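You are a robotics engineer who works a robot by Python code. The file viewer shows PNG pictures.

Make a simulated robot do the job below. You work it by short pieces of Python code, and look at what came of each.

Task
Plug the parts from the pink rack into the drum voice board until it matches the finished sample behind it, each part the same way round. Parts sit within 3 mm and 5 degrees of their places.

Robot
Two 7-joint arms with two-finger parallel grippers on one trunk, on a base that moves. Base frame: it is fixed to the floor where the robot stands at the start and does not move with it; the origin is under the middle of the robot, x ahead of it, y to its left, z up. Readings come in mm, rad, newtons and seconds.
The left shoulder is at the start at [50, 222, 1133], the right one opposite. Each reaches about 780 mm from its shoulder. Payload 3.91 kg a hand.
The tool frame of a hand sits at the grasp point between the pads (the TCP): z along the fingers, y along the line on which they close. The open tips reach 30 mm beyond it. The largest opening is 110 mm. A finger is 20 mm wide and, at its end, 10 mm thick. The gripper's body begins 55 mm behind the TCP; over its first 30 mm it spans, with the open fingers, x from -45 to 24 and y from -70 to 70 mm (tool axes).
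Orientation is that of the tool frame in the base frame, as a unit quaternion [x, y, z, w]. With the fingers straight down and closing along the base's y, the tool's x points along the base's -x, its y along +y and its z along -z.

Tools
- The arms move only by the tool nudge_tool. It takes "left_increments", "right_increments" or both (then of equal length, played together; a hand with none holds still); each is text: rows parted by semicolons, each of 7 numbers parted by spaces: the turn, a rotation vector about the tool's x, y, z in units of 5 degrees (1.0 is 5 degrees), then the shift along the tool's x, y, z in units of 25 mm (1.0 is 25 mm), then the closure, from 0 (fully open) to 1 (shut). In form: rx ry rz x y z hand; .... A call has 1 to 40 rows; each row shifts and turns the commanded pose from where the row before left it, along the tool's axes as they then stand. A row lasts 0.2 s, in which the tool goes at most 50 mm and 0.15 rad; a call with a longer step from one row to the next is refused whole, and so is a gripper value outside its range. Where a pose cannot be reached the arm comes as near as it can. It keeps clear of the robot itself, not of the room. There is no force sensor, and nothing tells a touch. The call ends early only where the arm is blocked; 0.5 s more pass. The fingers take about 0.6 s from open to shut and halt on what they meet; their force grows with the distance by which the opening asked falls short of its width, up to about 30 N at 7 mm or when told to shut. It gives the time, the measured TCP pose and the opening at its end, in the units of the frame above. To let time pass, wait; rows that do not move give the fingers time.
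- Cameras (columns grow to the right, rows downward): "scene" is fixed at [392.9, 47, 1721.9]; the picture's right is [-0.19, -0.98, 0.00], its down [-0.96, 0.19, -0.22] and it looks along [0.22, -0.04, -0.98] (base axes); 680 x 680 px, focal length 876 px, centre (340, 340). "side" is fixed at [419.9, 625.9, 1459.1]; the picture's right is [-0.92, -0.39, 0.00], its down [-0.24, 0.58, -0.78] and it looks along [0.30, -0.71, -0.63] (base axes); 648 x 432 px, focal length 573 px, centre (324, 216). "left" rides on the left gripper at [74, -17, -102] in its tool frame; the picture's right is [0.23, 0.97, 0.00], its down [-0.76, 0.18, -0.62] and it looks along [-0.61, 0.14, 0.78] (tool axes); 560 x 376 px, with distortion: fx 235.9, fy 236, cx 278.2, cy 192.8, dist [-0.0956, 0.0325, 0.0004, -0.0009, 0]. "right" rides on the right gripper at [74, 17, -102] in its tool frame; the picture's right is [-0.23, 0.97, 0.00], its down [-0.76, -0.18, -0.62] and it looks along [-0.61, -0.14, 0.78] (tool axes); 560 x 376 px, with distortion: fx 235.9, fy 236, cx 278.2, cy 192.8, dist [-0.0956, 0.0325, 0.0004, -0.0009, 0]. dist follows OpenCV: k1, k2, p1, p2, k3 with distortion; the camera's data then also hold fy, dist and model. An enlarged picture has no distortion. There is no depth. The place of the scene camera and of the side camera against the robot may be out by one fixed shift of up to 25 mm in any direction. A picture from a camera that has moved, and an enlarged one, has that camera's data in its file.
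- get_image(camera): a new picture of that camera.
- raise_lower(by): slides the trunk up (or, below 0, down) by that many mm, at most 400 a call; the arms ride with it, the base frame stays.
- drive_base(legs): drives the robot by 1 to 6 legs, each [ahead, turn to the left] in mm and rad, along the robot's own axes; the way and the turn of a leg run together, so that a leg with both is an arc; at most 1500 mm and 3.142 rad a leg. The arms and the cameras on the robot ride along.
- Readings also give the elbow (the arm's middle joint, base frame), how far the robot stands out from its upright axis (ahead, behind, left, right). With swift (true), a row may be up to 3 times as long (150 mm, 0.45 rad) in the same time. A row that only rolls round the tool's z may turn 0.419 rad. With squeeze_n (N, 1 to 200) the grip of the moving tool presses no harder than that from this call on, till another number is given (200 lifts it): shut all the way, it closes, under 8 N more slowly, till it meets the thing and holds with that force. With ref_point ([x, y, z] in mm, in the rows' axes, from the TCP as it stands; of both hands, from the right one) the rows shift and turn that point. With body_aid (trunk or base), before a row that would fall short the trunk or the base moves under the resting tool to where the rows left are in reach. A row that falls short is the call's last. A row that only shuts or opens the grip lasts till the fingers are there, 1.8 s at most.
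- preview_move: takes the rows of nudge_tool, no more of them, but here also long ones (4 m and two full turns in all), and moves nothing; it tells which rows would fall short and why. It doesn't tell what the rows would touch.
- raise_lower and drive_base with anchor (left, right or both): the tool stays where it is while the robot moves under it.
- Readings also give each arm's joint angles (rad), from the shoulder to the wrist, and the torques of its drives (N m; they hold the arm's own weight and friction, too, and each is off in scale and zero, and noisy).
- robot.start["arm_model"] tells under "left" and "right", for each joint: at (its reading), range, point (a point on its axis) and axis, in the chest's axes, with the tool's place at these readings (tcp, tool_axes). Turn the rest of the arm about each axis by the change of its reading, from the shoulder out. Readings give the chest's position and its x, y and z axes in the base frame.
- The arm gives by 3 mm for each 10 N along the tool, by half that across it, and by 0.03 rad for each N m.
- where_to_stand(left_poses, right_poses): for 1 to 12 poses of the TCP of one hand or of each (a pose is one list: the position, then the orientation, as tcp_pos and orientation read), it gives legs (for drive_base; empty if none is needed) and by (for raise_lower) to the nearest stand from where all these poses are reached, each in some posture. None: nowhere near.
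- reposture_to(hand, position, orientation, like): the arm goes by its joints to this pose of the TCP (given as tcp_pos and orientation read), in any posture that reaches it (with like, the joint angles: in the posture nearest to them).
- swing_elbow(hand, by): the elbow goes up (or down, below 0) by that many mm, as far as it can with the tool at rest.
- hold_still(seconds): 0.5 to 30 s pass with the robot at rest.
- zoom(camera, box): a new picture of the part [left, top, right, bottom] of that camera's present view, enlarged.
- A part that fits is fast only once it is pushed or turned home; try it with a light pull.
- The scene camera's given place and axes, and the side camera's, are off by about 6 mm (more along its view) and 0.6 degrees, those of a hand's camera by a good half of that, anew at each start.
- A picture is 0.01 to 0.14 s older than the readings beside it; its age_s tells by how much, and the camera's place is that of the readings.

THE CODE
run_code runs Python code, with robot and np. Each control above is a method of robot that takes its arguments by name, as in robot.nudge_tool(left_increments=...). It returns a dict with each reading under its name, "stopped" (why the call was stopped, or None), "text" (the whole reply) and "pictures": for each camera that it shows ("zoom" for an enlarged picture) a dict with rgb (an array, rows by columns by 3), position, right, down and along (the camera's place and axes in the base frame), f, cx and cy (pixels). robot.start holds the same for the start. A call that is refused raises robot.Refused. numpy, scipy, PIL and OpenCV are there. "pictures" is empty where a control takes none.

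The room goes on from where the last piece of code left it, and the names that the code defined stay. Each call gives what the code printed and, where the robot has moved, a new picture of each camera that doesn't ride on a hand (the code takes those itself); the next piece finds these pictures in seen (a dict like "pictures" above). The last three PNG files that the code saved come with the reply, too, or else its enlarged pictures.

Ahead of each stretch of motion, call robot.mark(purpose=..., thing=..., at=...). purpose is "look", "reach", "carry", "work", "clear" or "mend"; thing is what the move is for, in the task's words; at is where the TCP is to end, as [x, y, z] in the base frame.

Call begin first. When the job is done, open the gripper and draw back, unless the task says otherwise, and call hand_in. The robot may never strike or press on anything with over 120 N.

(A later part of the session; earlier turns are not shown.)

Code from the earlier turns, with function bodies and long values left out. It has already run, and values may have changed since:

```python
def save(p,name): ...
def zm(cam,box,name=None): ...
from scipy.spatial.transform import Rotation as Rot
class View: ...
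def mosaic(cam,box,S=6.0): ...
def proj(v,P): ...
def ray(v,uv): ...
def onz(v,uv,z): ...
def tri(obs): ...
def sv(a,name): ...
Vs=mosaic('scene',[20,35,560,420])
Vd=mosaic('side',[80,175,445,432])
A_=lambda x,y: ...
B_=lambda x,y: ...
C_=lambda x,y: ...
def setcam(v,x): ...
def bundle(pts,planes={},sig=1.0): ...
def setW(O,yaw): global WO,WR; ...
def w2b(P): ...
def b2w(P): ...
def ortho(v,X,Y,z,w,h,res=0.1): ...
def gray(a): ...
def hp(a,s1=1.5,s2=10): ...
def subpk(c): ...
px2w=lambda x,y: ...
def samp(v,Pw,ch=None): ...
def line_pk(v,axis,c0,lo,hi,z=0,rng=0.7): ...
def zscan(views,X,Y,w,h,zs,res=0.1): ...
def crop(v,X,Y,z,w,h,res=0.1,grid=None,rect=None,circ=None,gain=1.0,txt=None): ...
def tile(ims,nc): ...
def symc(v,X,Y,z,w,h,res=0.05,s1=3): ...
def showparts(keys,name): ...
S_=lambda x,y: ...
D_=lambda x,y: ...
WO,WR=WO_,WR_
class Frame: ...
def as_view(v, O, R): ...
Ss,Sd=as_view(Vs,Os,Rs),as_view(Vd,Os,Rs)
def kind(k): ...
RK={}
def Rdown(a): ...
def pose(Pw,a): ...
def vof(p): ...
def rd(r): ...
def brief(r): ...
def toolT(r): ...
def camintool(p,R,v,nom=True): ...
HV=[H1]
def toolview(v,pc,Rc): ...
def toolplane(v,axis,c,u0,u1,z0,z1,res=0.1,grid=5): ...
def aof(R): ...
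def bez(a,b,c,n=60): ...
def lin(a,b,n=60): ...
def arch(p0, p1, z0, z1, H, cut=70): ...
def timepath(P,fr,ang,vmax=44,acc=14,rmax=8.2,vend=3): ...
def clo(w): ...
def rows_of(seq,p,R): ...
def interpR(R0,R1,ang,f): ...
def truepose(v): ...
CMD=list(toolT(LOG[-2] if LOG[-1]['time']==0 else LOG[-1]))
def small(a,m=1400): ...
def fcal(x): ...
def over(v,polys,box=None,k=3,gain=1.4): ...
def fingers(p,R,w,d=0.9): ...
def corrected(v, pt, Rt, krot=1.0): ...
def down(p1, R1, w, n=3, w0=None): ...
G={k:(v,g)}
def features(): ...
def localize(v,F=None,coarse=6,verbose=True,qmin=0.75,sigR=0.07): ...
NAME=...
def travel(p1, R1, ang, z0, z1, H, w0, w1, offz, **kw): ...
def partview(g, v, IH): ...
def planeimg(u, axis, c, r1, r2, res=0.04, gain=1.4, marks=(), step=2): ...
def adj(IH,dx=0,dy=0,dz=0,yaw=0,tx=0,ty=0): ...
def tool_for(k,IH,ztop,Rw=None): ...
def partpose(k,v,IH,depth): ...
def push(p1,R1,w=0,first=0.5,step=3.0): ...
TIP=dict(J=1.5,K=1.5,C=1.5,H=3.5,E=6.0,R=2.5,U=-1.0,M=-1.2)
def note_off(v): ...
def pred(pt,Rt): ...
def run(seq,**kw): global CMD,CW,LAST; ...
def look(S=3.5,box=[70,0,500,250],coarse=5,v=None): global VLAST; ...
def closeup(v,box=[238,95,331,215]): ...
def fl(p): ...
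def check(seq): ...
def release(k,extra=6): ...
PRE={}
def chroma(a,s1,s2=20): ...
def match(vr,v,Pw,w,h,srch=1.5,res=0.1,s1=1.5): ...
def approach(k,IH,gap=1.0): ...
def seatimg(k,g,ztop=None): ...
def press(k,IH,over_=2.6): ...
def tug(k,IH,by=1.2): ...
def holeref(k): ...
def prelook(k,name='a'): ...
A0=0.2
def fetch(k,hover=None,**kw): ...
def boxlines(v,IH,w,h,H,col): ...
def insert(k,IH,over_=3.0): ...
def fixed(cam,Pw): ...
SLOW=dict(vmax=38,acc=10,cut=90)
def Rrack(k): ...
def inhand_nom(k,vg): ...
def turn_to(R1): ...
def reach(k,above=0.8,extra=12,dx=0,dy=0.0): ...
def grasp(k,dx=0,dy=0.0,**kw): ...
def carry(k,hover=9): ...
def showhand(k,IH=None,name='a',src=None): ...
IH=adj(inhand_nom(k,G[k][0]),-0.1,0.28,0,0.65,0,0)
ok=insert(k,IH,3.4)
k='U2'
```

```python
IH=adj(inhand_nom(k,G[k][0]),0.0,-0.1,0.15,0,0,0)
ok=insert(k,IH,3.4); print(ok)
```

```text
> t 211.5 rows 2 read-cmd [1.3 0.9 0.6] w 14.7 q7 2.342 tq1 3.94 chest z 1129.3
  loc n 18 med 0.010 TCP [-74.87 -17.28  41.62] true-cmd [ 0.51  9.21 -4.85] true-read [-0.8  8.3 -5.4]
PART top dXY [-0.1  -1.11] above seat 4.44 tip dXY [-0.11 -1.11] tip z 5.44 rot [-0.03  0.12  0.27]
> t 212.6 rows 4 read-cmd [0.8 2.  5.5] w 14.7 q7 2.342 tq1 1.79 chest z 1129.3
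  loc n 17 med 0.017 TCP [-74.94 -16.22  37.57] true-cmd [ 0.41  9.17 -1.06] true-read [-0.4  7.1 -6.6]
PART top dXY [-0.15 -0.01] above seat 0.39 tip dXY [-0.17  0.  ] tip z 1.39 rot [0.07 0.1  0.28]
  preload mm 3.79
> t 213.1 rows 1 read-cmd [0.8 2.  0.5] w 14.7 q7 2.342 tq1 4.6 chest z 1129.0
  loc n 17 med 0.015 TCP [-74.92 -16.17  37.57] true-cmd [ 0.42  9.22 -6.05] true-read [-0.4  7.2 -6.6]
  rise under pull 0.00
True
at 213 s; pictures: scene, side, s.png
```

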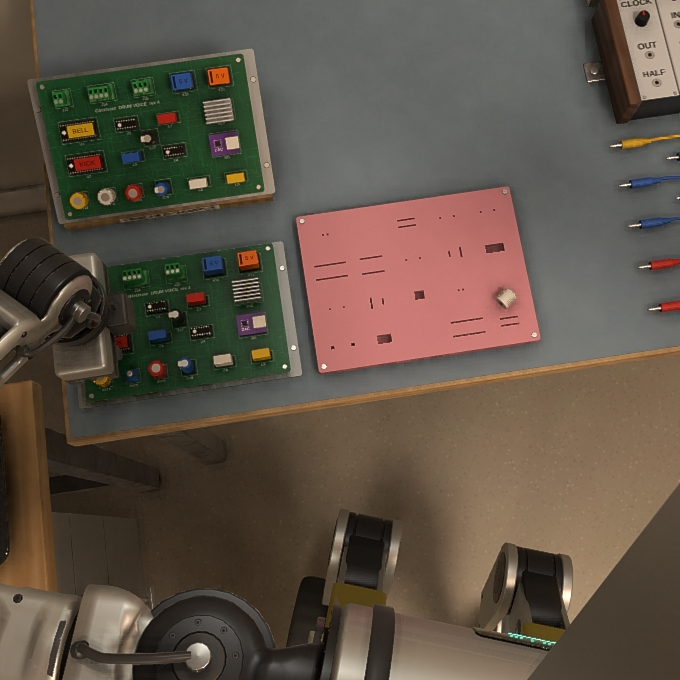

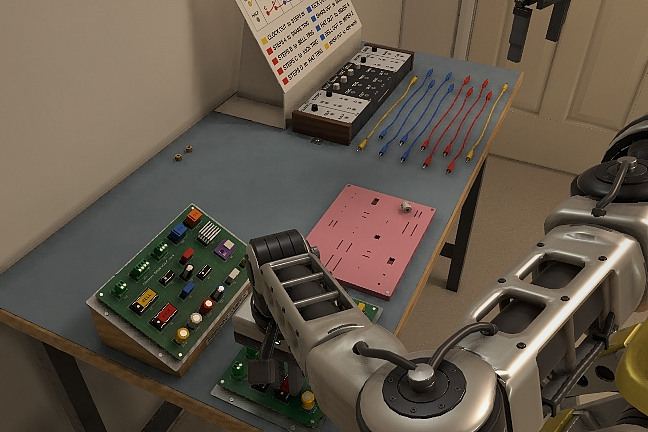

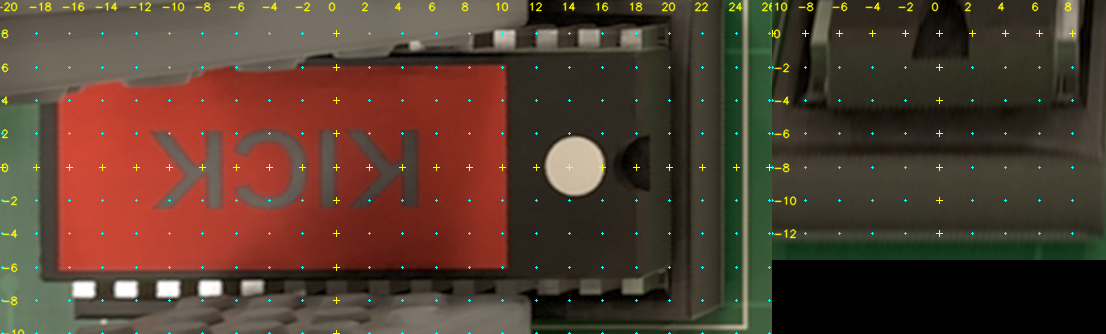

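```python
ks_=fixed('scene',[348,-28,6]); kd_=fixed('side',[348,-28,6])
B,e=tri([(ks_,(317,380)),(kd_,(200+556.5/4-0.375,120+447/4-0.375))]); print(b2w(B),e)
def knoblines(B,u,col=(0,255,255)):
    u=np.array(u,float); a=np.cross(u,[0.01,0,1.] if abs(u[2])<0.9 else [1,0,0]); a/=np.linalg.norm(a); b=np.cross(u,a); t=np.linspace(0,2*np.pi,60)[:,None]
    L=[B+u*s+r*(np.cos(t)*a+np.sin(t)*b) for s,r in [(0,8.3),(0,3.1),(15.4,8.0),(16.4,7.1)]]
    return [(l,col) for l in L]
def udir(a,el=0): a,el=np.radians([a,el]); return WR@np.array([np.cos(a)*np.cos(el),np.sin(a)*np.cos(el),np.sin(el)])
L=knoblines(B,udir(35.5))
sv(tile([over(ks_,L,[260,265,430,435],4,1.0),over(kd_,L,[280,165,390,275],6,1.0)],2),'a')
```

```text
[342.51 -34.76   6.14] [np.float64(0.024481203560745173), np.float64(0.024481203560955674)]
at 213 s; pictures: a.png
```

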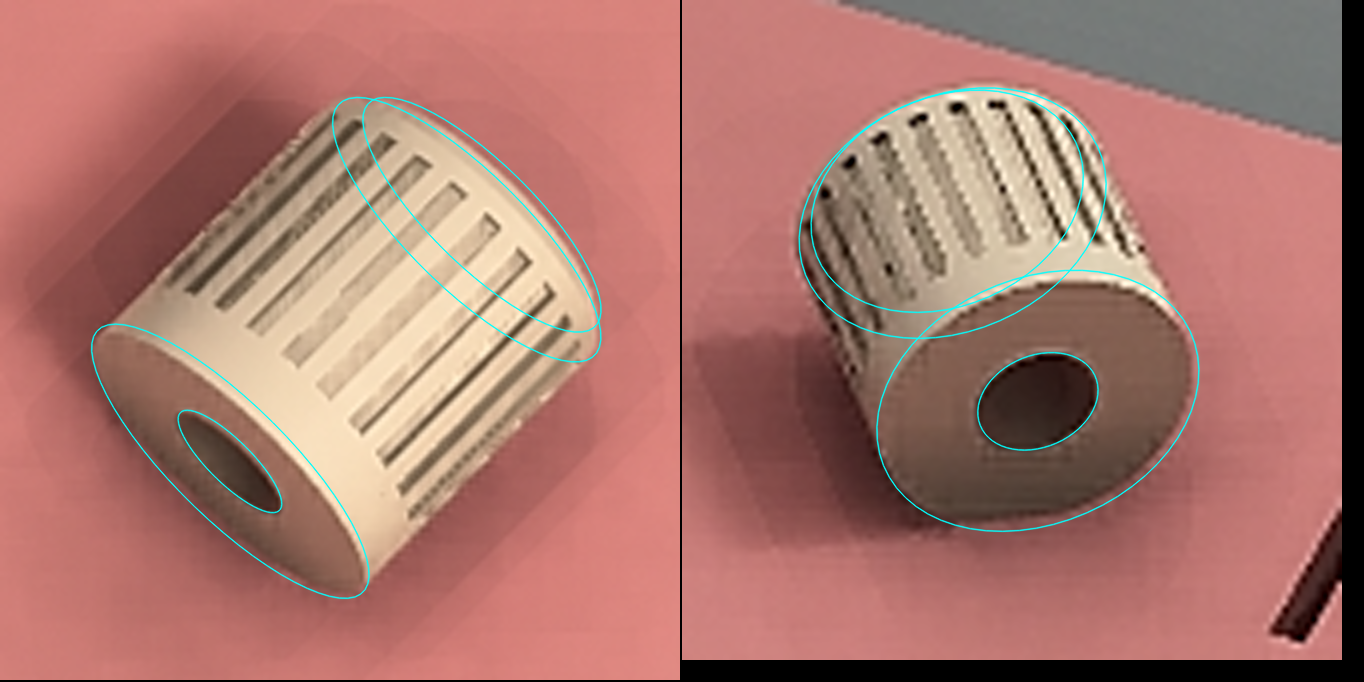

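```python
zz=np.array([0,0,1.])
def Rpick(a,th):
    u=udir(a); th=np.radians(th); x=u*np.cos(th)-zz*np.sin(th); z=-u*np.sin(th)-zz*np.cos(th); return np.c_[x,np.cross(z,x),z]
KA,TH=35.5,25
Rk=Rpick(KA,TH); tipc=B+udir(KA)*10.9; tipc[2]=WO[2]+4.2
ptk=tipc-Rk[:,2]*31.2
v=HV[-1]
def offpred(pt):
    p1,R1=pred(pt,Rdown(0)); return p1-pt,R1@Rdown(0).T
o,dR=offpred(ptk); p1=ptk+[0,0,5]+o; R1=dR@Rk
seqA=travel(p1,R1,-144.5,64,75,105,22,30,o[2],rmax=7.8,**SLOW)
seqA=[(q,R,22 if i<4 else 30) for i,(q,R,w) in enumerate(seqA)]
print(len(seqA),robot.preview_move(left_increments=rows_of(seqA,*CMD))['text'])
Bt=Rk.T@(B-ptk); ut=Rk.T@udir(KA)
Rs_=Rpick(52,TH-90); print(Rs_@ut)
SPOT=np.array([338,-30,-1.7]); pts_=w2b(SPOT)-Rs_@Bt
print(b2w(ptk),b2w(pts_),b2w(pts_+Rs_@[-45,0,-55]),b2w(pts_+Rs_@[-45,70,-55]),b2w(pts_+Rs_@[-45,-70,-55]),b2w(pts_+Rs_@[-10,0,31.2]))
from scipy.spatial.transform import Slerp
def swing(Bc0,Bc1,R0,R1,n,lift,w):
    # the point Bt of the tool goes from Bc0 to Bc1 over an arch while the tool turns
    sl=Slerp([0,1],Rot.from_matrix([R0,R1])); out=[]
    for i in range(1,n+1):
        t=i/n; tt=np.clip((t-0.08)/0.80,0,1); f=0.35*tt+0.65*(tt*tt*(3-2*tt)); R=sl(f).as_matrix()
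        hz=lift*np.sin(np.pi*(0.3*t+0.7*t*t*(3-2*t)))
        out.append((Bc0+(Bc1-Bc0)*f+zz*hz-R@Bt,R,w))
    return out
seqB=swing(B+o,w2b(SPOT)+o+[0,0,6],dR@Rk,dR@Rs_,20,30,0)
full=[seqA[j] for j in range(3,len(seqA),4)]+[seqA[-1],(ptk+o,R1,30)]+seqB
print(len(full),robot.preview_move(left_increments=rows_of(full,*CMD))['text'])
print(max(np.degrees(Rot.from_matrix(a[1].T@b[1]).magnitude()) for a,b in zip(seqB,seqB[1:])))
```

```text
25 every row is in reach
[ 0. -0.  1.]
[362.12 -20.78  32.48] [321.79 -50.75  22.39] [ 279.39 -105.02    4.85] [ 334.55 -148.11    4.85] [224.23 -61.92   4.85] [336.6  -31.8    0.14]
28 left hand would fall short: row 23, 24, 25, 26, 27, 28 (row 23: joint 5 at its end (1 is at the shoulder); short by 8.0 mm and 0.122 rad; another posture of the arm reaches the last pose; with body_aid the robot looks for a place from which the rows are in reach)
7.542725210854617
at 213 s; pictures: scene, side
```

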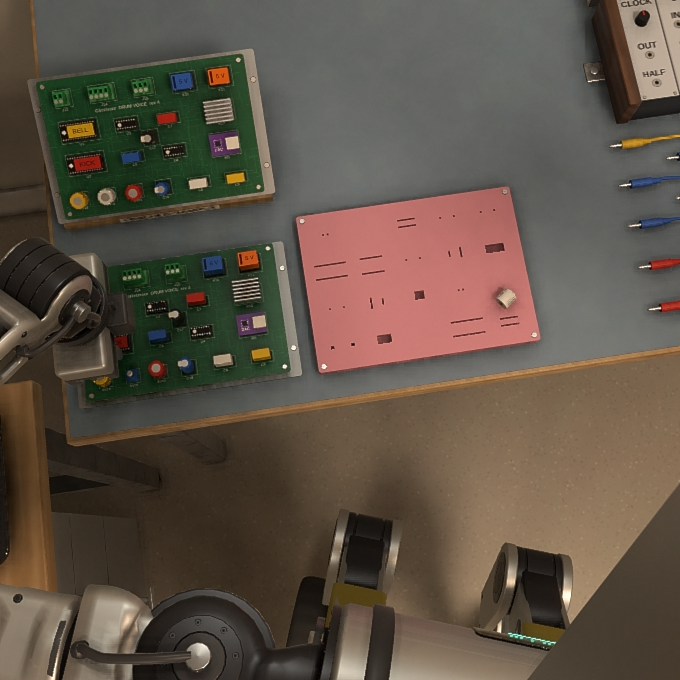

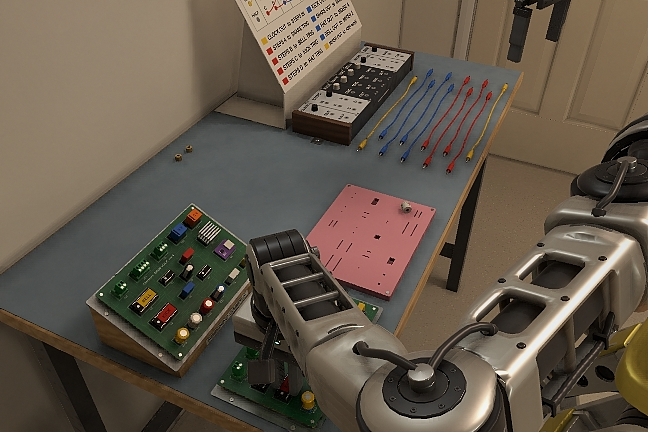

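```python
def plan(TH,ya,spot,n=20):
    global Bt
    Rk=Rpick(KA,TH); th=np.radians(TH)
    tipc=B+udir(KA)*(10*np.cos(th)+1.9); tipc[2]=WO[2]-1.8+1.7+10*np.sin(th)
    ptk=tipc-Rk[:,2]*31.2; Bt=Rk.T@(B-ptk); o,dR=offpred(ptk)
    seqA=travel(ptk+[0,0,5]+o,dR@Rk,-144.5,64,75,105,22,30,o[2],rmax=7.8,**SLOW)
    Rs_=Rpick(ya,TH-90); pts_=w2b(spot)-Rs_@Bt
    seqB=swing(B+o,w2b(spot)+o+[0,0,0],dR@Rk,dR@Rs_,n,30,0)
    full=[seqA[j] for j in range(3,len(seqA),4)]+[seqA[-1],(ptk+o,dR@Rk,30)]+seqB
    return robot.preview_move(left_increments=rows_of(full,*CMD))['text'],b2w(pts_+Rs_@[-45,0,-55]),b2w(pts_-Rs_[:,2]*190)
for TH in (25,32,38):
    for ya in (35,15,0,-20,-40):
        t,c,wr=plan(TH,ya,[345,-15,-1.7]); print(TH,ya,c.round(),wr.round(),t[:110])
```

```text
25 35 [267. -70.   5.] [ 182. -129.  103.] left hand would fall short: row 23 (row 23: joint 5 at its end (1 is at the shoulder); short by 6.0 mm and 0.0
25 15 [253. -40.   5.] [153. -66. 103.] every row is in reach
25 0 [250. -15.   5.] [147. -15. 103.] every row is in reach
25 -20 [256.  18.   5.] [159.  53. 103.] every row is in reach
25 -40 [272.  46.   5.] [193. 113. 103.] every row is in reach
32 35 [266. -70.  16.] [ 192. -122.  126.] every row is in reach
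32 15 [252. -40.  16.] [165. -63. 126.] every row is in reach
32 0 [249. -15.  16.] [158. -15. 126.] every row is in reach
32 -20 [255.  18.  16.] [170.  49. 126.] every row is in reach
32 -40 [271.  47.  16.] [202. 105. 126.] every row is in reach
38 35 [267. -70.  26.] [ 202. -115.  144.] every row is in reach
38 15 [253. -40.  26.] [177. -60. 144.] every row is in reach
38 0 [249. -15.  26.] [171. -15. 144.] every row is in reach
38 -20 [255.  18.  26.] [181.  45. 144.] every row is in reach
38 -40 [272.  46.  26.] [212.  97. 144.] every row is in reach
at 213 s; pictures: scene, side
```

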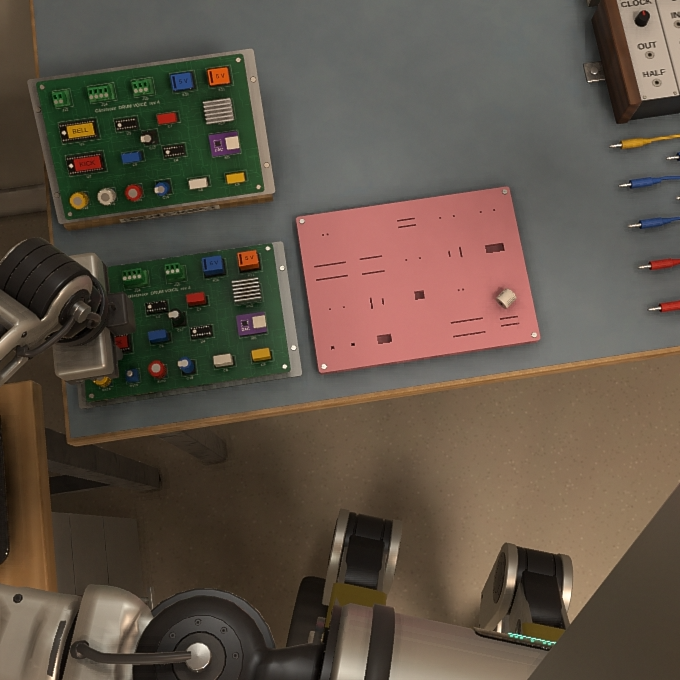

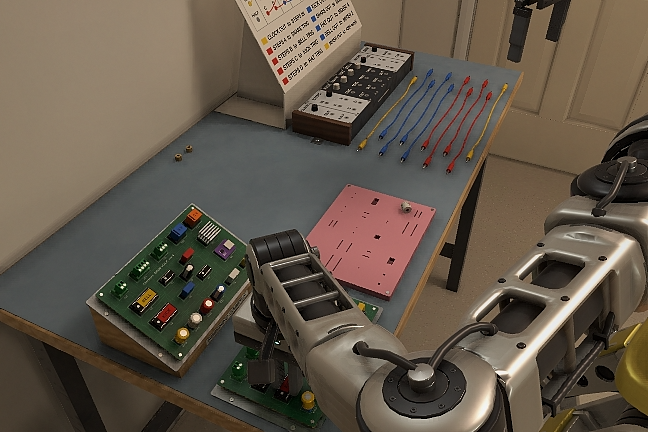

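```python
TH=35; print(plan(TH,0,[330,-15,-1.7])[0])
release('U2')
Rk=Rpick(KA,TH); th=np.radians(TH)
tipc=B+udir(KA)*(10*np.cos(th)+1.9); tipc[2]=WO[2]-1.8+1.7+10*np.sin(th)
ptk=tipc-Rk[:,2]*31.2; o,dR=offpred(ptk); p1=ptk+[0,0,5]+o
seqA=travel(p1,dR@Rk,-144.5,64,78,108,22,30,o[2],rmax=7.7,**SLOW)
seqA=[(q,R,22 if i<4 else 30) for i,(q,R,w) in enumerate(seqA)]
check(seqA); robot.mark(purpose='mend',thing=NAME['RV19'],at=fl(p1)); run(seqA); print(LAST['left_joint angles'])
try: v=look(); print([(o_[0],round(float(o_[3]),2)) for o_ in v.ob],v.err.round(2).tolist()); print('miss',(v.pt-ptk)@WR,Rot.from_matrix(v.Rt@Rk.T).as_rotvec(degrees=True)@WR)
except Exception as e: print('ERR',e)
v=VLAST
sv(small(over(v,knoblines(B,udir(KA)),k=1,gain=1.0),1300),'a')
```

```text
every row is in reach
> t 213.7 rows 1 read-cmd [0.7 1.8 2.6] w 22.1 q7 2.342 tq1 4.58 chest z 1129.3
> t 219.2 rows 25 read-cmd [ 0.9 -0.6  1. ] w 29.7 q7 0.243 tq1 14.64 chest z 1131.7
[1.457, -0.18, -1.962, 0.679, -1.208, 1.845, 0.243]
  loc n 14 med 0.030 TCP [365.96 -18.74  36.08] true-cmd [ 5.34  8.5  -6.29] true-read [ 4.5  9.1 -7.3]
[('hC9', 0.98), ('hJ14', 0.81), ('hC6', 0.97), ('hK11', 0.95), ('hC16', 0.96), ('hU3', 0.91), ('hC8', 0.93), ('hJ13', 0.82), ('hM5', 0.91), ('hC17', 0.87), ('hK10', 0.9), ('hC7', 0.92), ('hH12', 0.79), ('hU2', 0.92)] [[0.06, 0.01], [-0.02, 0.02], [-0.03, -0.02], [-0.02, -0.0], [-0.0, -0.01], [0.01, -0.01], [-0.01, 0.0], [-0.01, 0.0], [0.08, 0.0], [-0.08, -0.03], [-0.03, 0.02], [0.01, 0.01], [0.05, -0.01], [0.02, 0.01]]
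miss [ 0.66 -0.23  4.89] [ 0.19  0.07 -0.02]
at 219 s; pictures: scene, side, a.png
```

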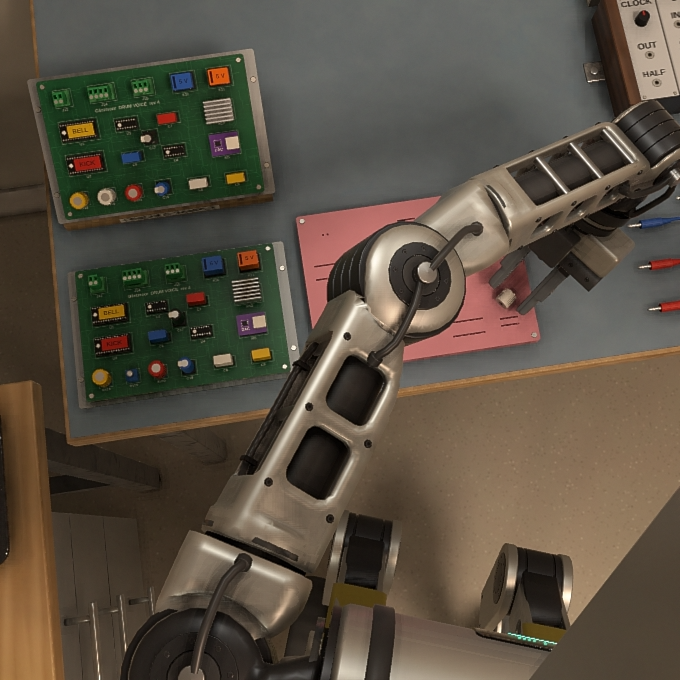

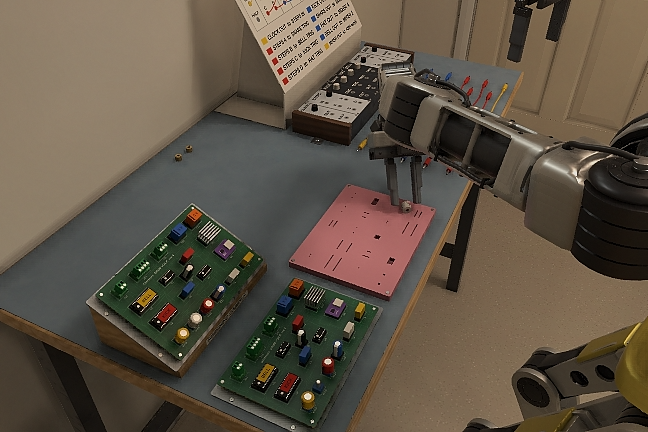

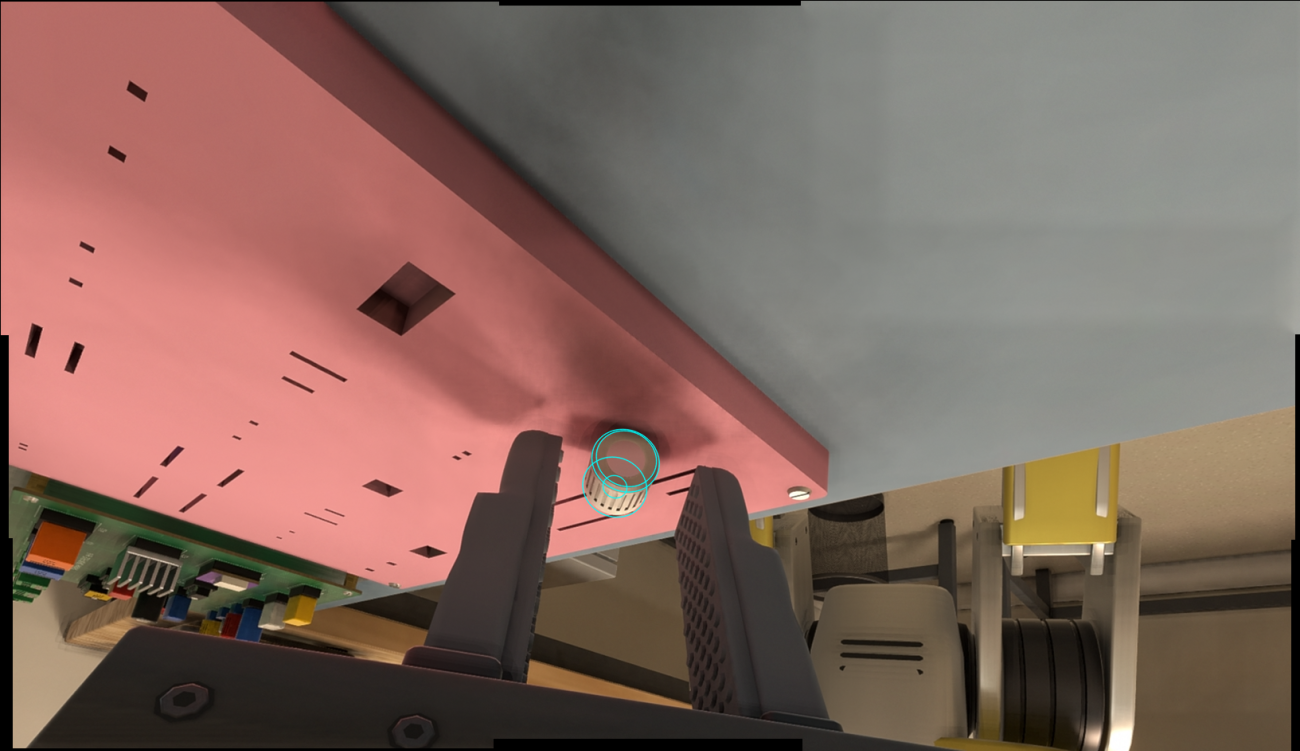

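```python
ptk2=ptk-[0,0,0.5]; p1,R1=corrected(v,ptk2,Rk)
robot.mark(purpose='mend',thing=NAME['RV19'],at=fl(p1))
run(down(p1,R1,24,2)+[(p1,R1,0)],squeeze_n=20)
v=look(); print('miss',(v.pt-ptk2)@WR); g=closeup(v); GK=(v,g)
ks3=fixed('scene',[348,-28,6]); kd3=fixed('side',[348,-28,6]); L=knoblines(B,udir(KA))
sv(tile([over(ks3,L+fingers(v.pt,v.Rt,15),[230,230,470,470],2.5,1.2),over(kd3,L+fingers(v.pt,v.Rt,15),[260,130,410,280],4,1.2),over(g,L,[130,250,430,550],2,1.3)],3),'a')
```

```text
> t 220.6 rows 3 read-cmd [0.5 0.1 1.4] w 15.0 q7 0.23 tq1 14.37 chest z 1131.7
  loc n 13 med 0.019 TCP [365.25 -18.23  30.84] true-cmd [ 5.29  8.78 -6.14] true-read [ 4.8  8.6 -7.5]
miss [-0.05  0.28  0.15]
at 221 s; pictures: scene, side, a.png
```

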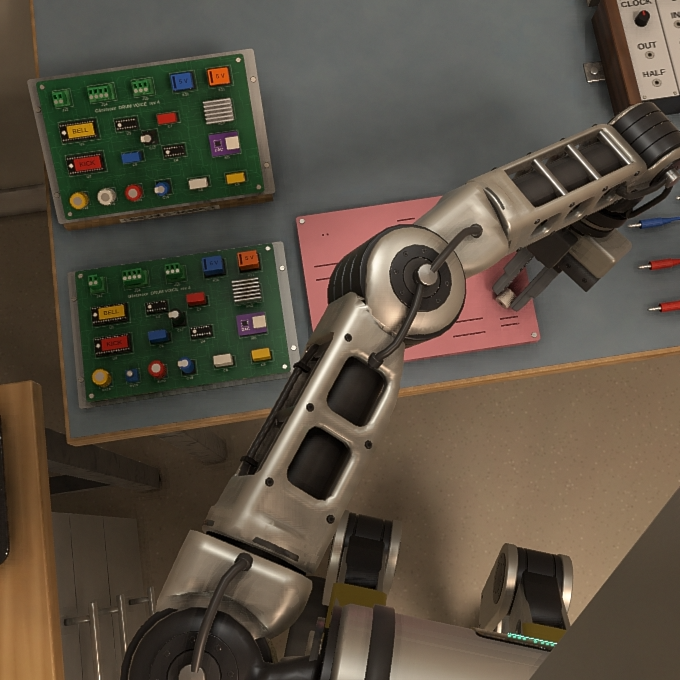

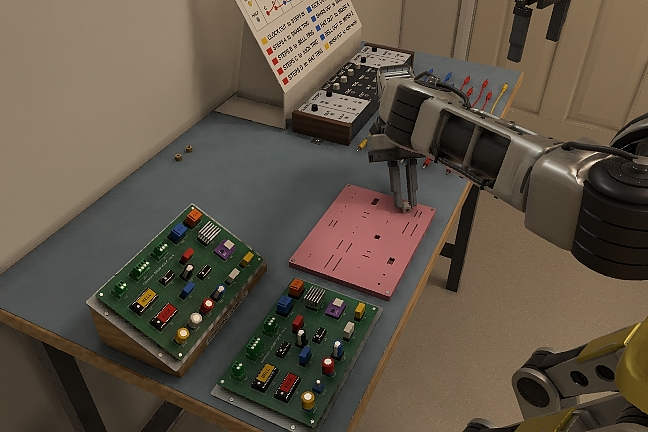

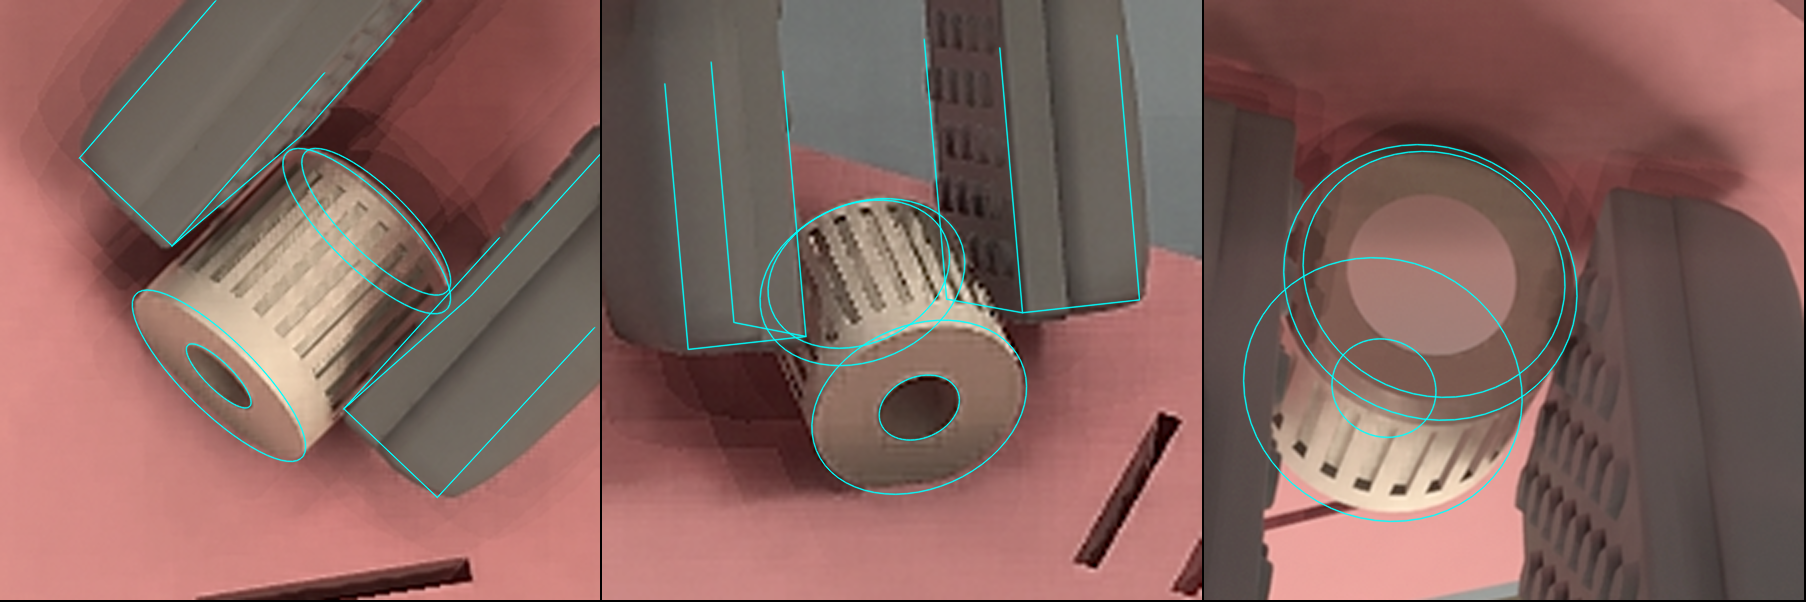

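```python
Bt=v.Rt.T@(B-v.pt); ut=v.Rt.T@udir(KA)
SPOT=np.array([332,-14,-1.7]); Rs_=Rpick(0,TH-90)
dRv=CMD[1]@v.Rt.T; o=CMD[0]-v.pt
o2,dR2=offpred(w2b(SPOT)-Rs_@Bt)
seqB=swing(CMD[0]+CMD[1]@Bt,w2b(SPOT)+o2+[0,0,5],CMD[1],dR2@Rs_,22,35,0)
print(np.array([b2w(q+R@Bt-o) for q,R,w in seqB])[:,2].round(1), np.array([min(b2w(q+R@[sx,0,31.2]-o)[2] for sx in(-10,10)) for q,R,w in seqB]).round(1))
check(seqB); robot.mark(purpose='mend',thing=NAME['RV19'],at=fl(seqB[-1][0])); run(seqB); print(LAST['left_joint angles'])
try: v=look(); print('bore',b2w(v.pt+v.Rt@Bt),'axis',(v.Rt@ut)@WR,'tip corner',b2w(v.pt+v.Rt@[-10,0,31.2]))
except Exception as e: print('ERR',e)
v=VLAST; g=closeup(v); Bn=v.pt+v.Rt@Bt; L=knoblines(Bn,v.Rt@ut)
ks3=fixed('scene',b2w(Bn)); kd3=fixed('side',b2w(Bn))
sv(tile([over(ks3,L+fingers(v.pt,v.Rt,15),[220,200,460,440],2.5,1.2),over(kd3,L+fingers(v.pt,v.Rt,15),[250,120,400,270],4,1.2),over(g,L,[130,250,430,550],2,1.3)],3),'a')
```

```text
[ 8.  10.8 14.3 18.3 22.6 26.9 31.1 34.7 37.4 39.1 39.5 38.7 36.6 33.4 29.5 25.  20.3 15.8 11.6  8.   5.2  3.2] [ 1.5  4.4  8.7 13.8 19.6 25.7 31.8 37.5 42.4 44.  44.2 43.1 40.6 37.1 32.8 27.9 22.9 18.1 13.6 10.   7.2  5.2]
> t 225.3 rows 22 read-cmd [ 0.5 -0.3  0.9] w 15.0 q7 -0.49 tq1 9.76 chest z 1131.4
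[1.237, 0.923, -1.78, 1.913, -1.518, 0.269, -0.49]
  loc n 7 med 0.041 TCP [306.12 -14.49  30.97] true-cmd [ 3.04  8.37 -6.42] true-read [ 2.5  8.6 -7.3]
bore [330.77 -14.51   2.81] axis [ 0. -0.  1.] tip corner [325.91 -14.38   4.86]
at 225 s; pictures: scene, side, a.png
```

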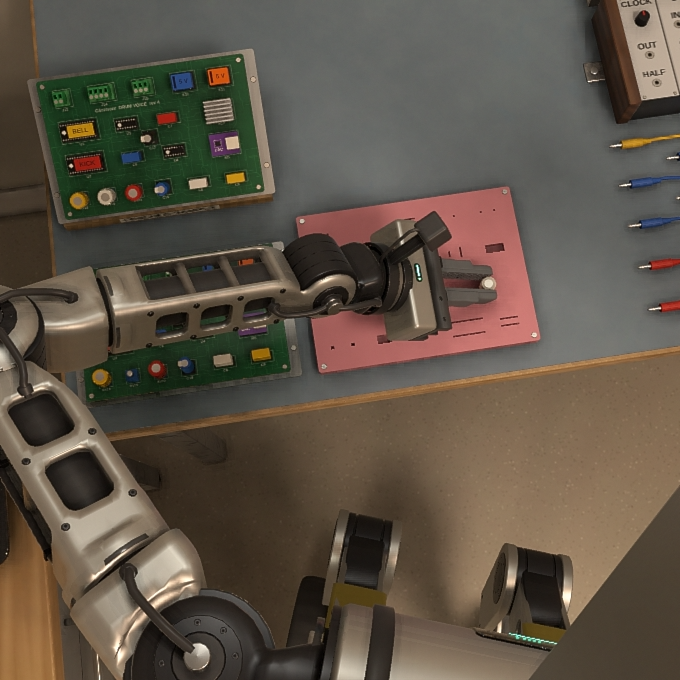

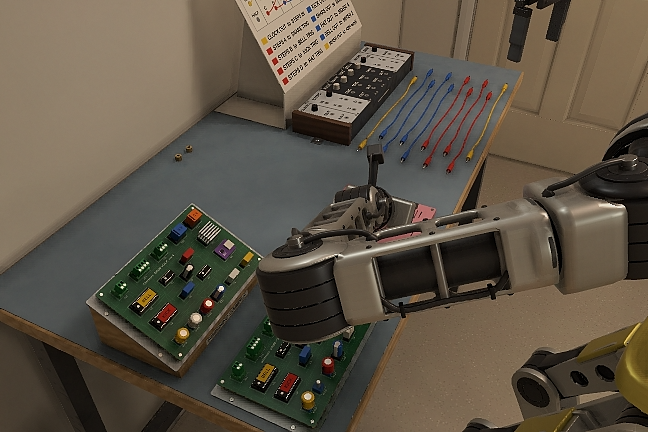

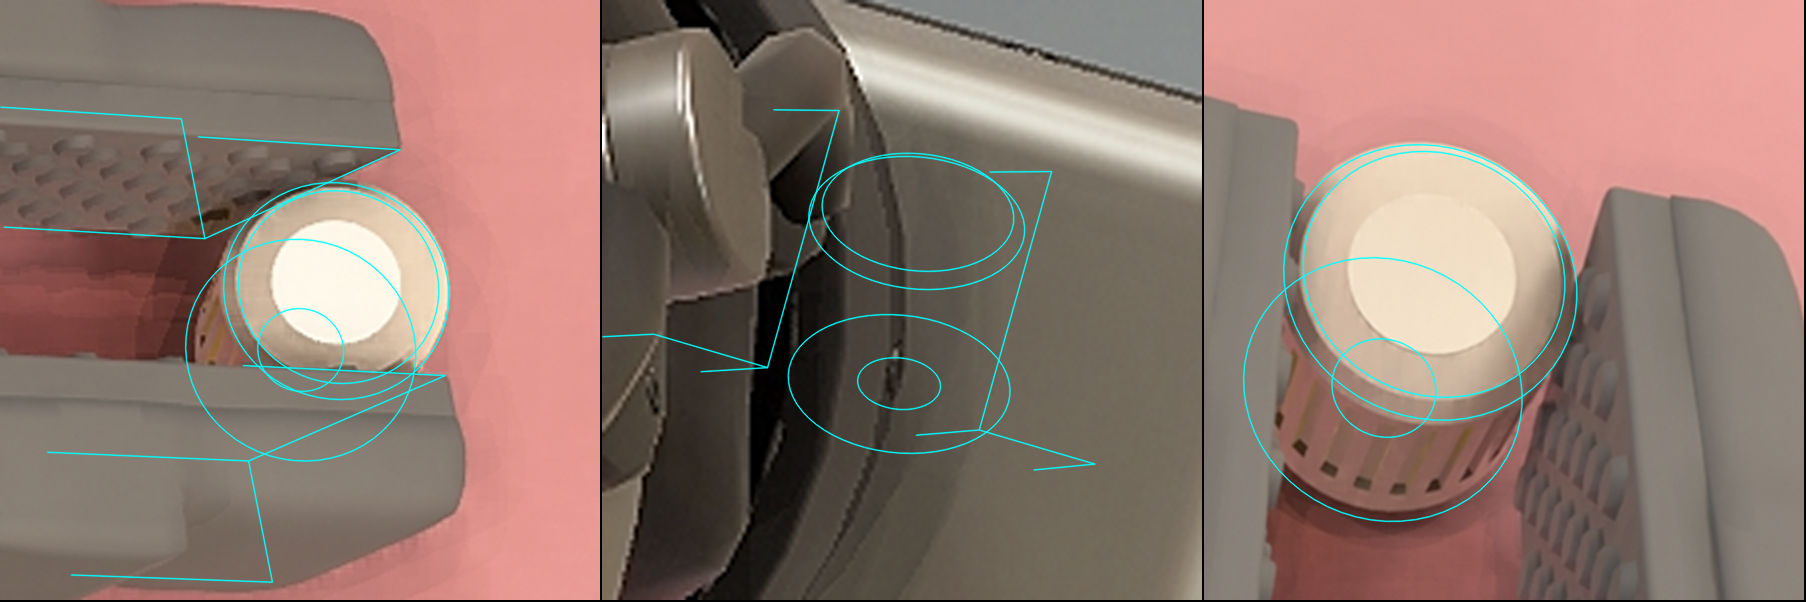

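```python
p1=CMD[0]-[0,0,2.81+1.6+0.2]
robot.mark(purpose='mend',thing=NAME['RV19'],at=fl(p1))
run(down(p1,CMD[1],0,3)); v=look(); Bn=b2w(v.pt+v.Rt@Bt); print('bore',Bn)
assert Bn[2]<-0.7
run([(CMD[0],CMD[1],34)],squeeze_n=200)
k='RV19'; ks3=fixed('scene',[Bn[0],Bn[1],10]); sy=symc(ks3,Bn[0],Bn[1],14.8,10.5,10.5); print(sy)
RK[k]=[Bn[0]+sy[0],Bn[1]+sy[1]]
sv(crop(ks3,*RK[k],14.8,30,30,0.06,circ=9.2),'a')
```

```text
> t 226.2 rows 3 read-cmd [2.  1.2 1.1] w 15.0 q7 -0.51 tq1 9.47 chest z 1131.5
  loc n 7 med 0.040 TCP [306.74 -13.65  26.43] true-cmd [ 3.66  9.21 -6.35] true-read [ 1.7  8.  -7.4]
bore [331.37 -13.63  -1.74]
> t 226.8 rows 1 read-cmd [2.  1.5 1.1] w 34.1 q7 -0.552 tq1 10.31 chest z 1131.4
[ 0.42 -0.14  0.73]
at 227 s; pictures: scene, side, a.png
```

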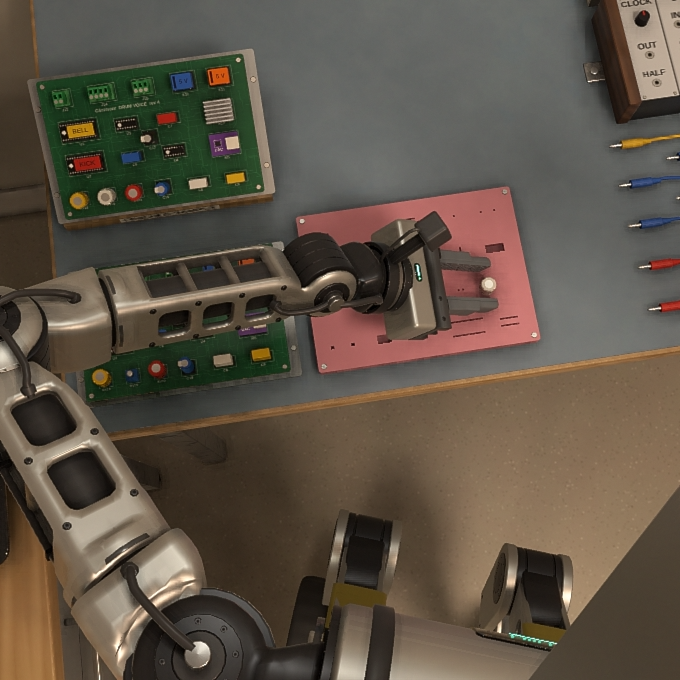

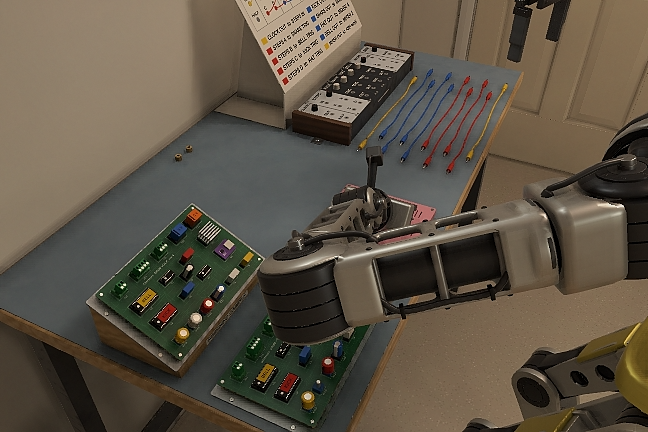

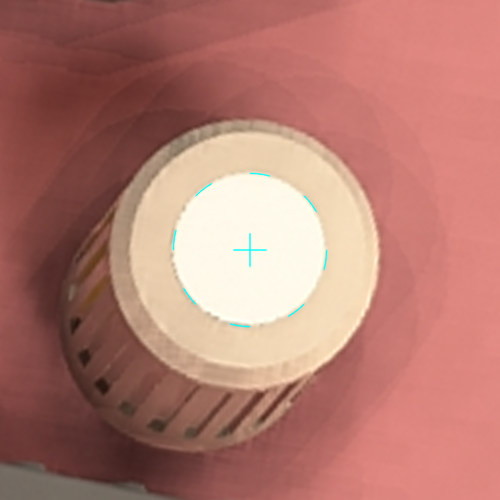

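```python
pt=w2b([*RK[k],TIP['R']+30.8]); p1,R1=pred(pt,Rdown(A0))
Bt=np.array([0,0,31.2])
seq=swing(CMD[0]+CMD[1]@Bt,p1+R1@Bt,CMD[1],R1,14,16,34)
seq=[(q,R,34 if i<10 else 28) for i,(q,R,w) in enumerate(seq)]
print(np.array([min(b2w(q+R@[sx,0,31.2]-(p1-pt))[2] for sx in(-10,10)) for q,R,w in seq]).round(1),max(np.linalg.norm(a[0]-b[0]) for a,b in zip(seq,seq[1:])))
check(seq); robot.mark(purpose='reach',thing=NAME[k],at=fl(p1)); run(seq)
v=look(); note_off(v); print('  miss',(v.pt-pt)@WR); PRE[k]=(v,closeup(v))
sy=symc(PRE[k][1],*RK[k],14.8,10.5,10.5); print(sy); assert sy[2]>0.6 and np.abs(sy[:2]).max()<0.8
grasp(k); assert 13<LAST['left_width']<16.5
carry(k,15); showhand(k)
```

```text
[ 2.2  4.7  7.7 10.9 13.9 16.  16.9 16.4 14.7 12.   9.   6.1  3.6  2.1] 4.904307729695172
> t 229.9 rows 14 read-cmd [ 0.9 -0.7  1.2] w 28.2 q7 0.047 tq1 12.52 chest z 1131.5
  loc n 9 med 0.047 TCP [331.96 -14.12  33.65] true-cmd [ 4.54  8.52 -5.76] true-read [ 3.6  9.2 -7. ]
  miss [ 0.17 -0.34  0.35]
[0.31 0.22 0.86]
> t 230.6 rows 2 read-cmd [ 1.1 -0.2  1.4] w 14.9 q7 0.056 tq1 12.46 chest z 1131.5
  loc n 9 med 0.062 TCP [332.01 -14.03  32.39] true-cmd [ 4.75  8.27 -5.88] true-read [ 3.7  8.5 -7.3]
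  miss [ 0.21 -0.25 -0.11]
> t 234.7 rows 18 read-cmd [0.5 1.2 1.5] w 14.8 q7 -0.723 tq1 3.1 chest z 1125.9
  loc n 29 med 0.014 TCP [-56.2  -52.    55.33] true-cmd [ 0.78  9.31 -5.83] true-read [ 0.3  8.1 -7.3]
  miss [ 1.06  0.83 -0.61]
at 235 s; pictures: scene, side, a.png
```

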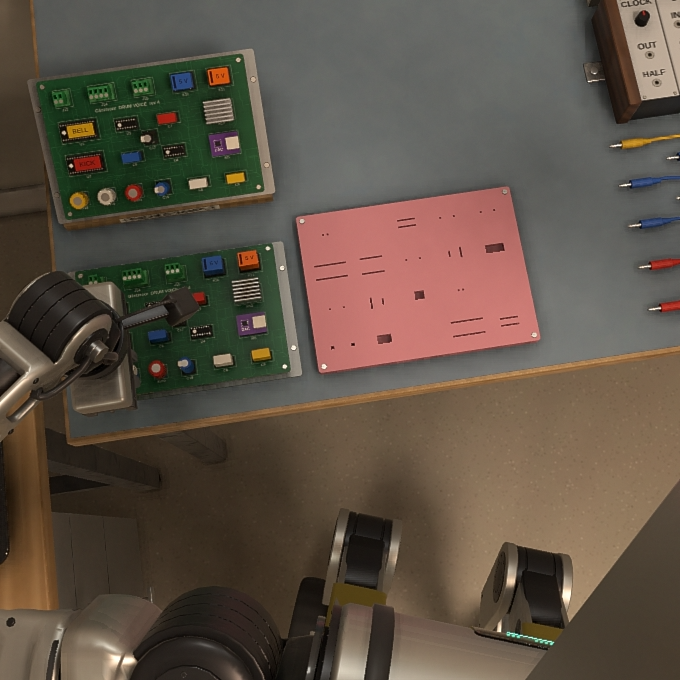

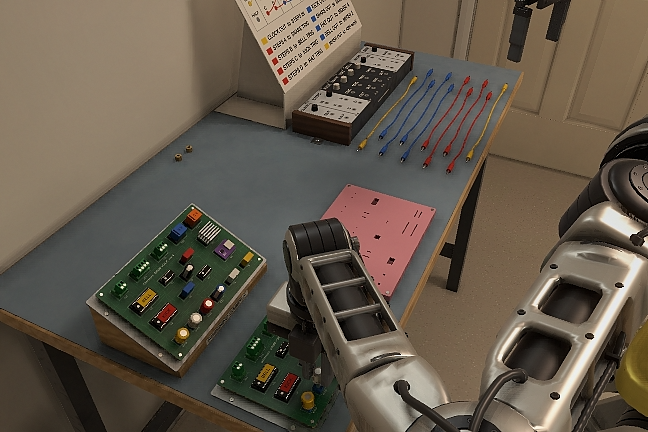

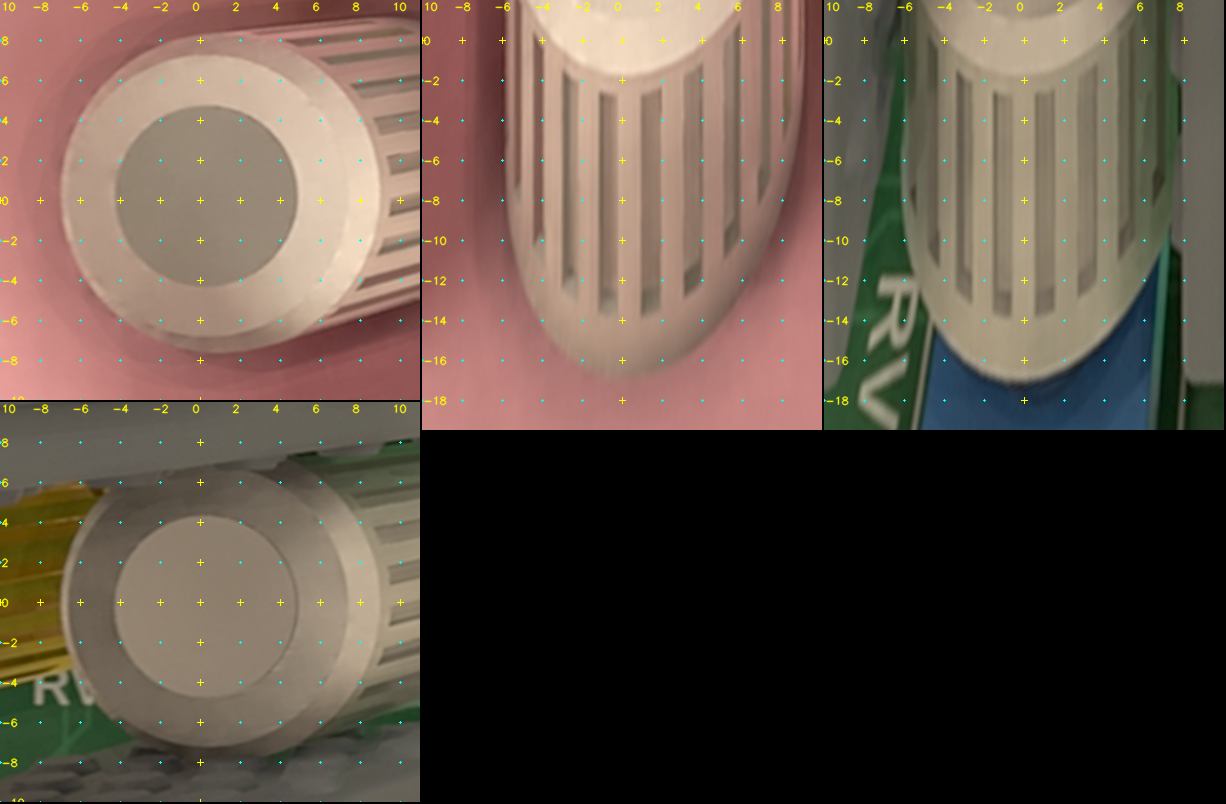

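```python
IH=adj(inhand_nom(k,G[k][0]),0.27,-0.2,-0.05,0,0,0)
ok=insert(k,IH); print(ok)
```

```text
> t 235.4 rows 2 read-cmd [ 1.8  2.  -0.8] w 14.8 q7 -0.724 tq1 2.75 chest z 1125.9
  loc n 28 med 0.015 TCP [-57.15 -53.44  51.77] true-cmd [ 1.16  8.51 -6.26] true-read [-0.7  6.6 -5.5]
PART top dXY [ 0.39 -0.8 ] above seat 10.78 tip dXY [ 0.39 -0.79] tip z 17.63 rot [ 0.02 -0.02 -0.02]
> t 236.9 rows 6 read-cmd [1.4 2.2 4.2] w 14.8 q7 -0.726 tq1 0.91 chest z 1125.5
  loc n 25 med 0.012 TCP [-57.77 -52.54  41.35] true-cmd [ 0.92  8.61 -2.89] true-read [-0.4  6.4 -7.1]
PART top dXY [-0.21  0.13] above seat 0.36 tip dXY [-0.18  0.15] tip z 7.21 rot [ 0.09 -0.1  -0.11]
  preload mm 3.36
> t 237.4 rows 1 read-cmd [ 1.6  2.2 -0.3] w 14.8 q7 -0.726 tq1 2.83 chest z 1124.7
  loc n 25 med 0.014 TCP [-57.71 -52.46  41.41] true-cmd [ 0.98  8.68 -7.4 ] true-read [-0.6  6.5 -7.1]
  rise under pull 0.06
True
at 237 s; pictures: scene, side, s.png
```

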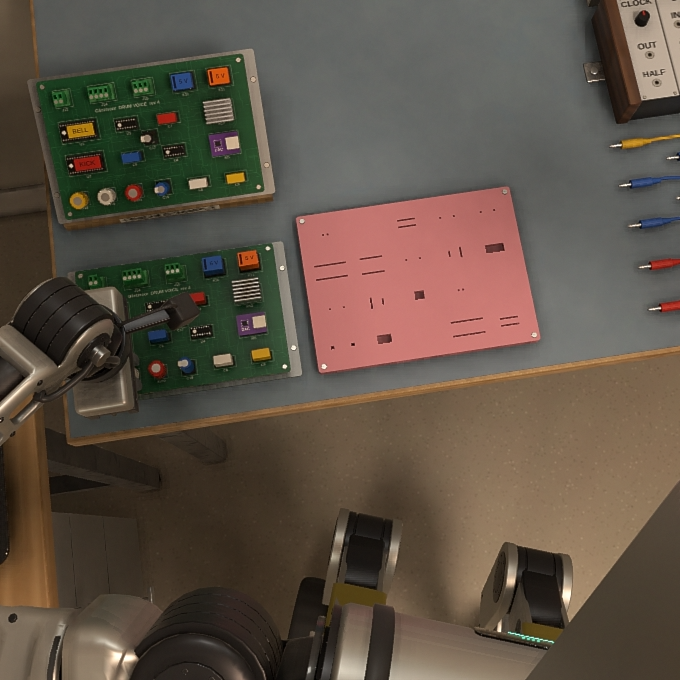

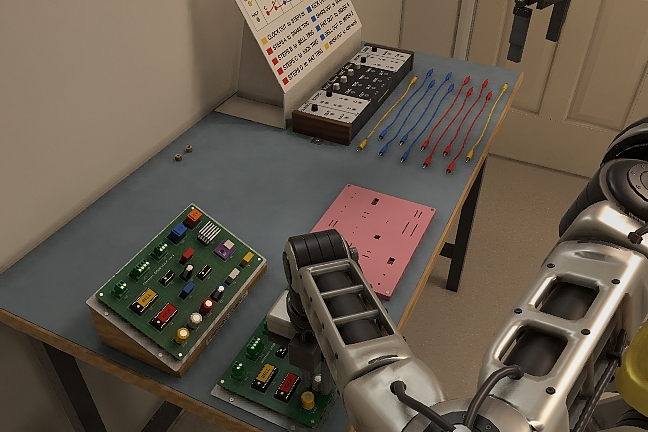

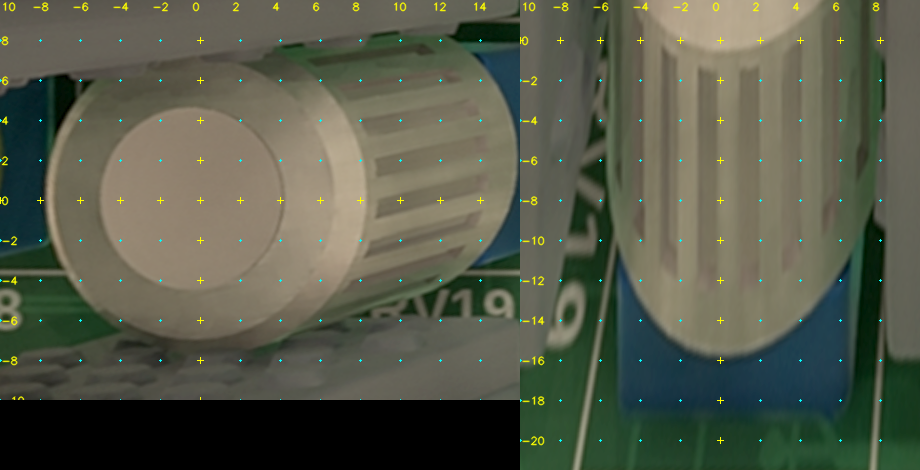

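```python
release('RV19')
p1,R1=pred(w2b([230,-45,290]),Rdown(0)); p0=CMD[0]
a=p0+[0,0,35]; P=np.vstack([lin(p0,a),bez(a,np.r_[p0[:2],p0[2]+190],p1,200)]); s=np.r_[0,np.cumsum(np.linalg.norm(np.diff(P,axis=0),axis=1))]
Q,f=timepath(P,s/s[-1],0,vmax=40,acc=10)
seq=[(q,interpR(CMD[1],R1,0,ff),22 if q[2]<p0[2]+70 else min(110,22+(q[2]-p0[2]-70)*0.8)) for q,ff in zip(Q,f)]
check(seq); robot.mark(purpose='clear',thing='drum voice board',at=fl(p1)); run(seq)
fs=mosaic('scene',[60,225,305,410]); fs.pos=Vs.pos.copy(); fs.R=Vs.R.copy()
fd=mosaic('side',[205,265,395,432]); fd.pos=Vd.pos.copy(); fd.R=Vd.R.copy()
sv(tile([ortho(Ss,0,0,10,230,150,0.24),ortho(fs,0,0,10,230,150,0.24)],2),'a'); sv(fd.img,'b')
```

```text
> t 237.9 rows 1 read-cmd [-0.7  1.9  0.9] w 22.0 q7 -0.726 tq1 3.63 chest z 1124.9
> t 241.3 rows 15 read-cmd [ 0.4 -1.2  0.9] w 110.1 q7 0.014 tq1 9.83 chest z 1134.3
at 241 s; pictures: scene, side, a.png, b.png
```

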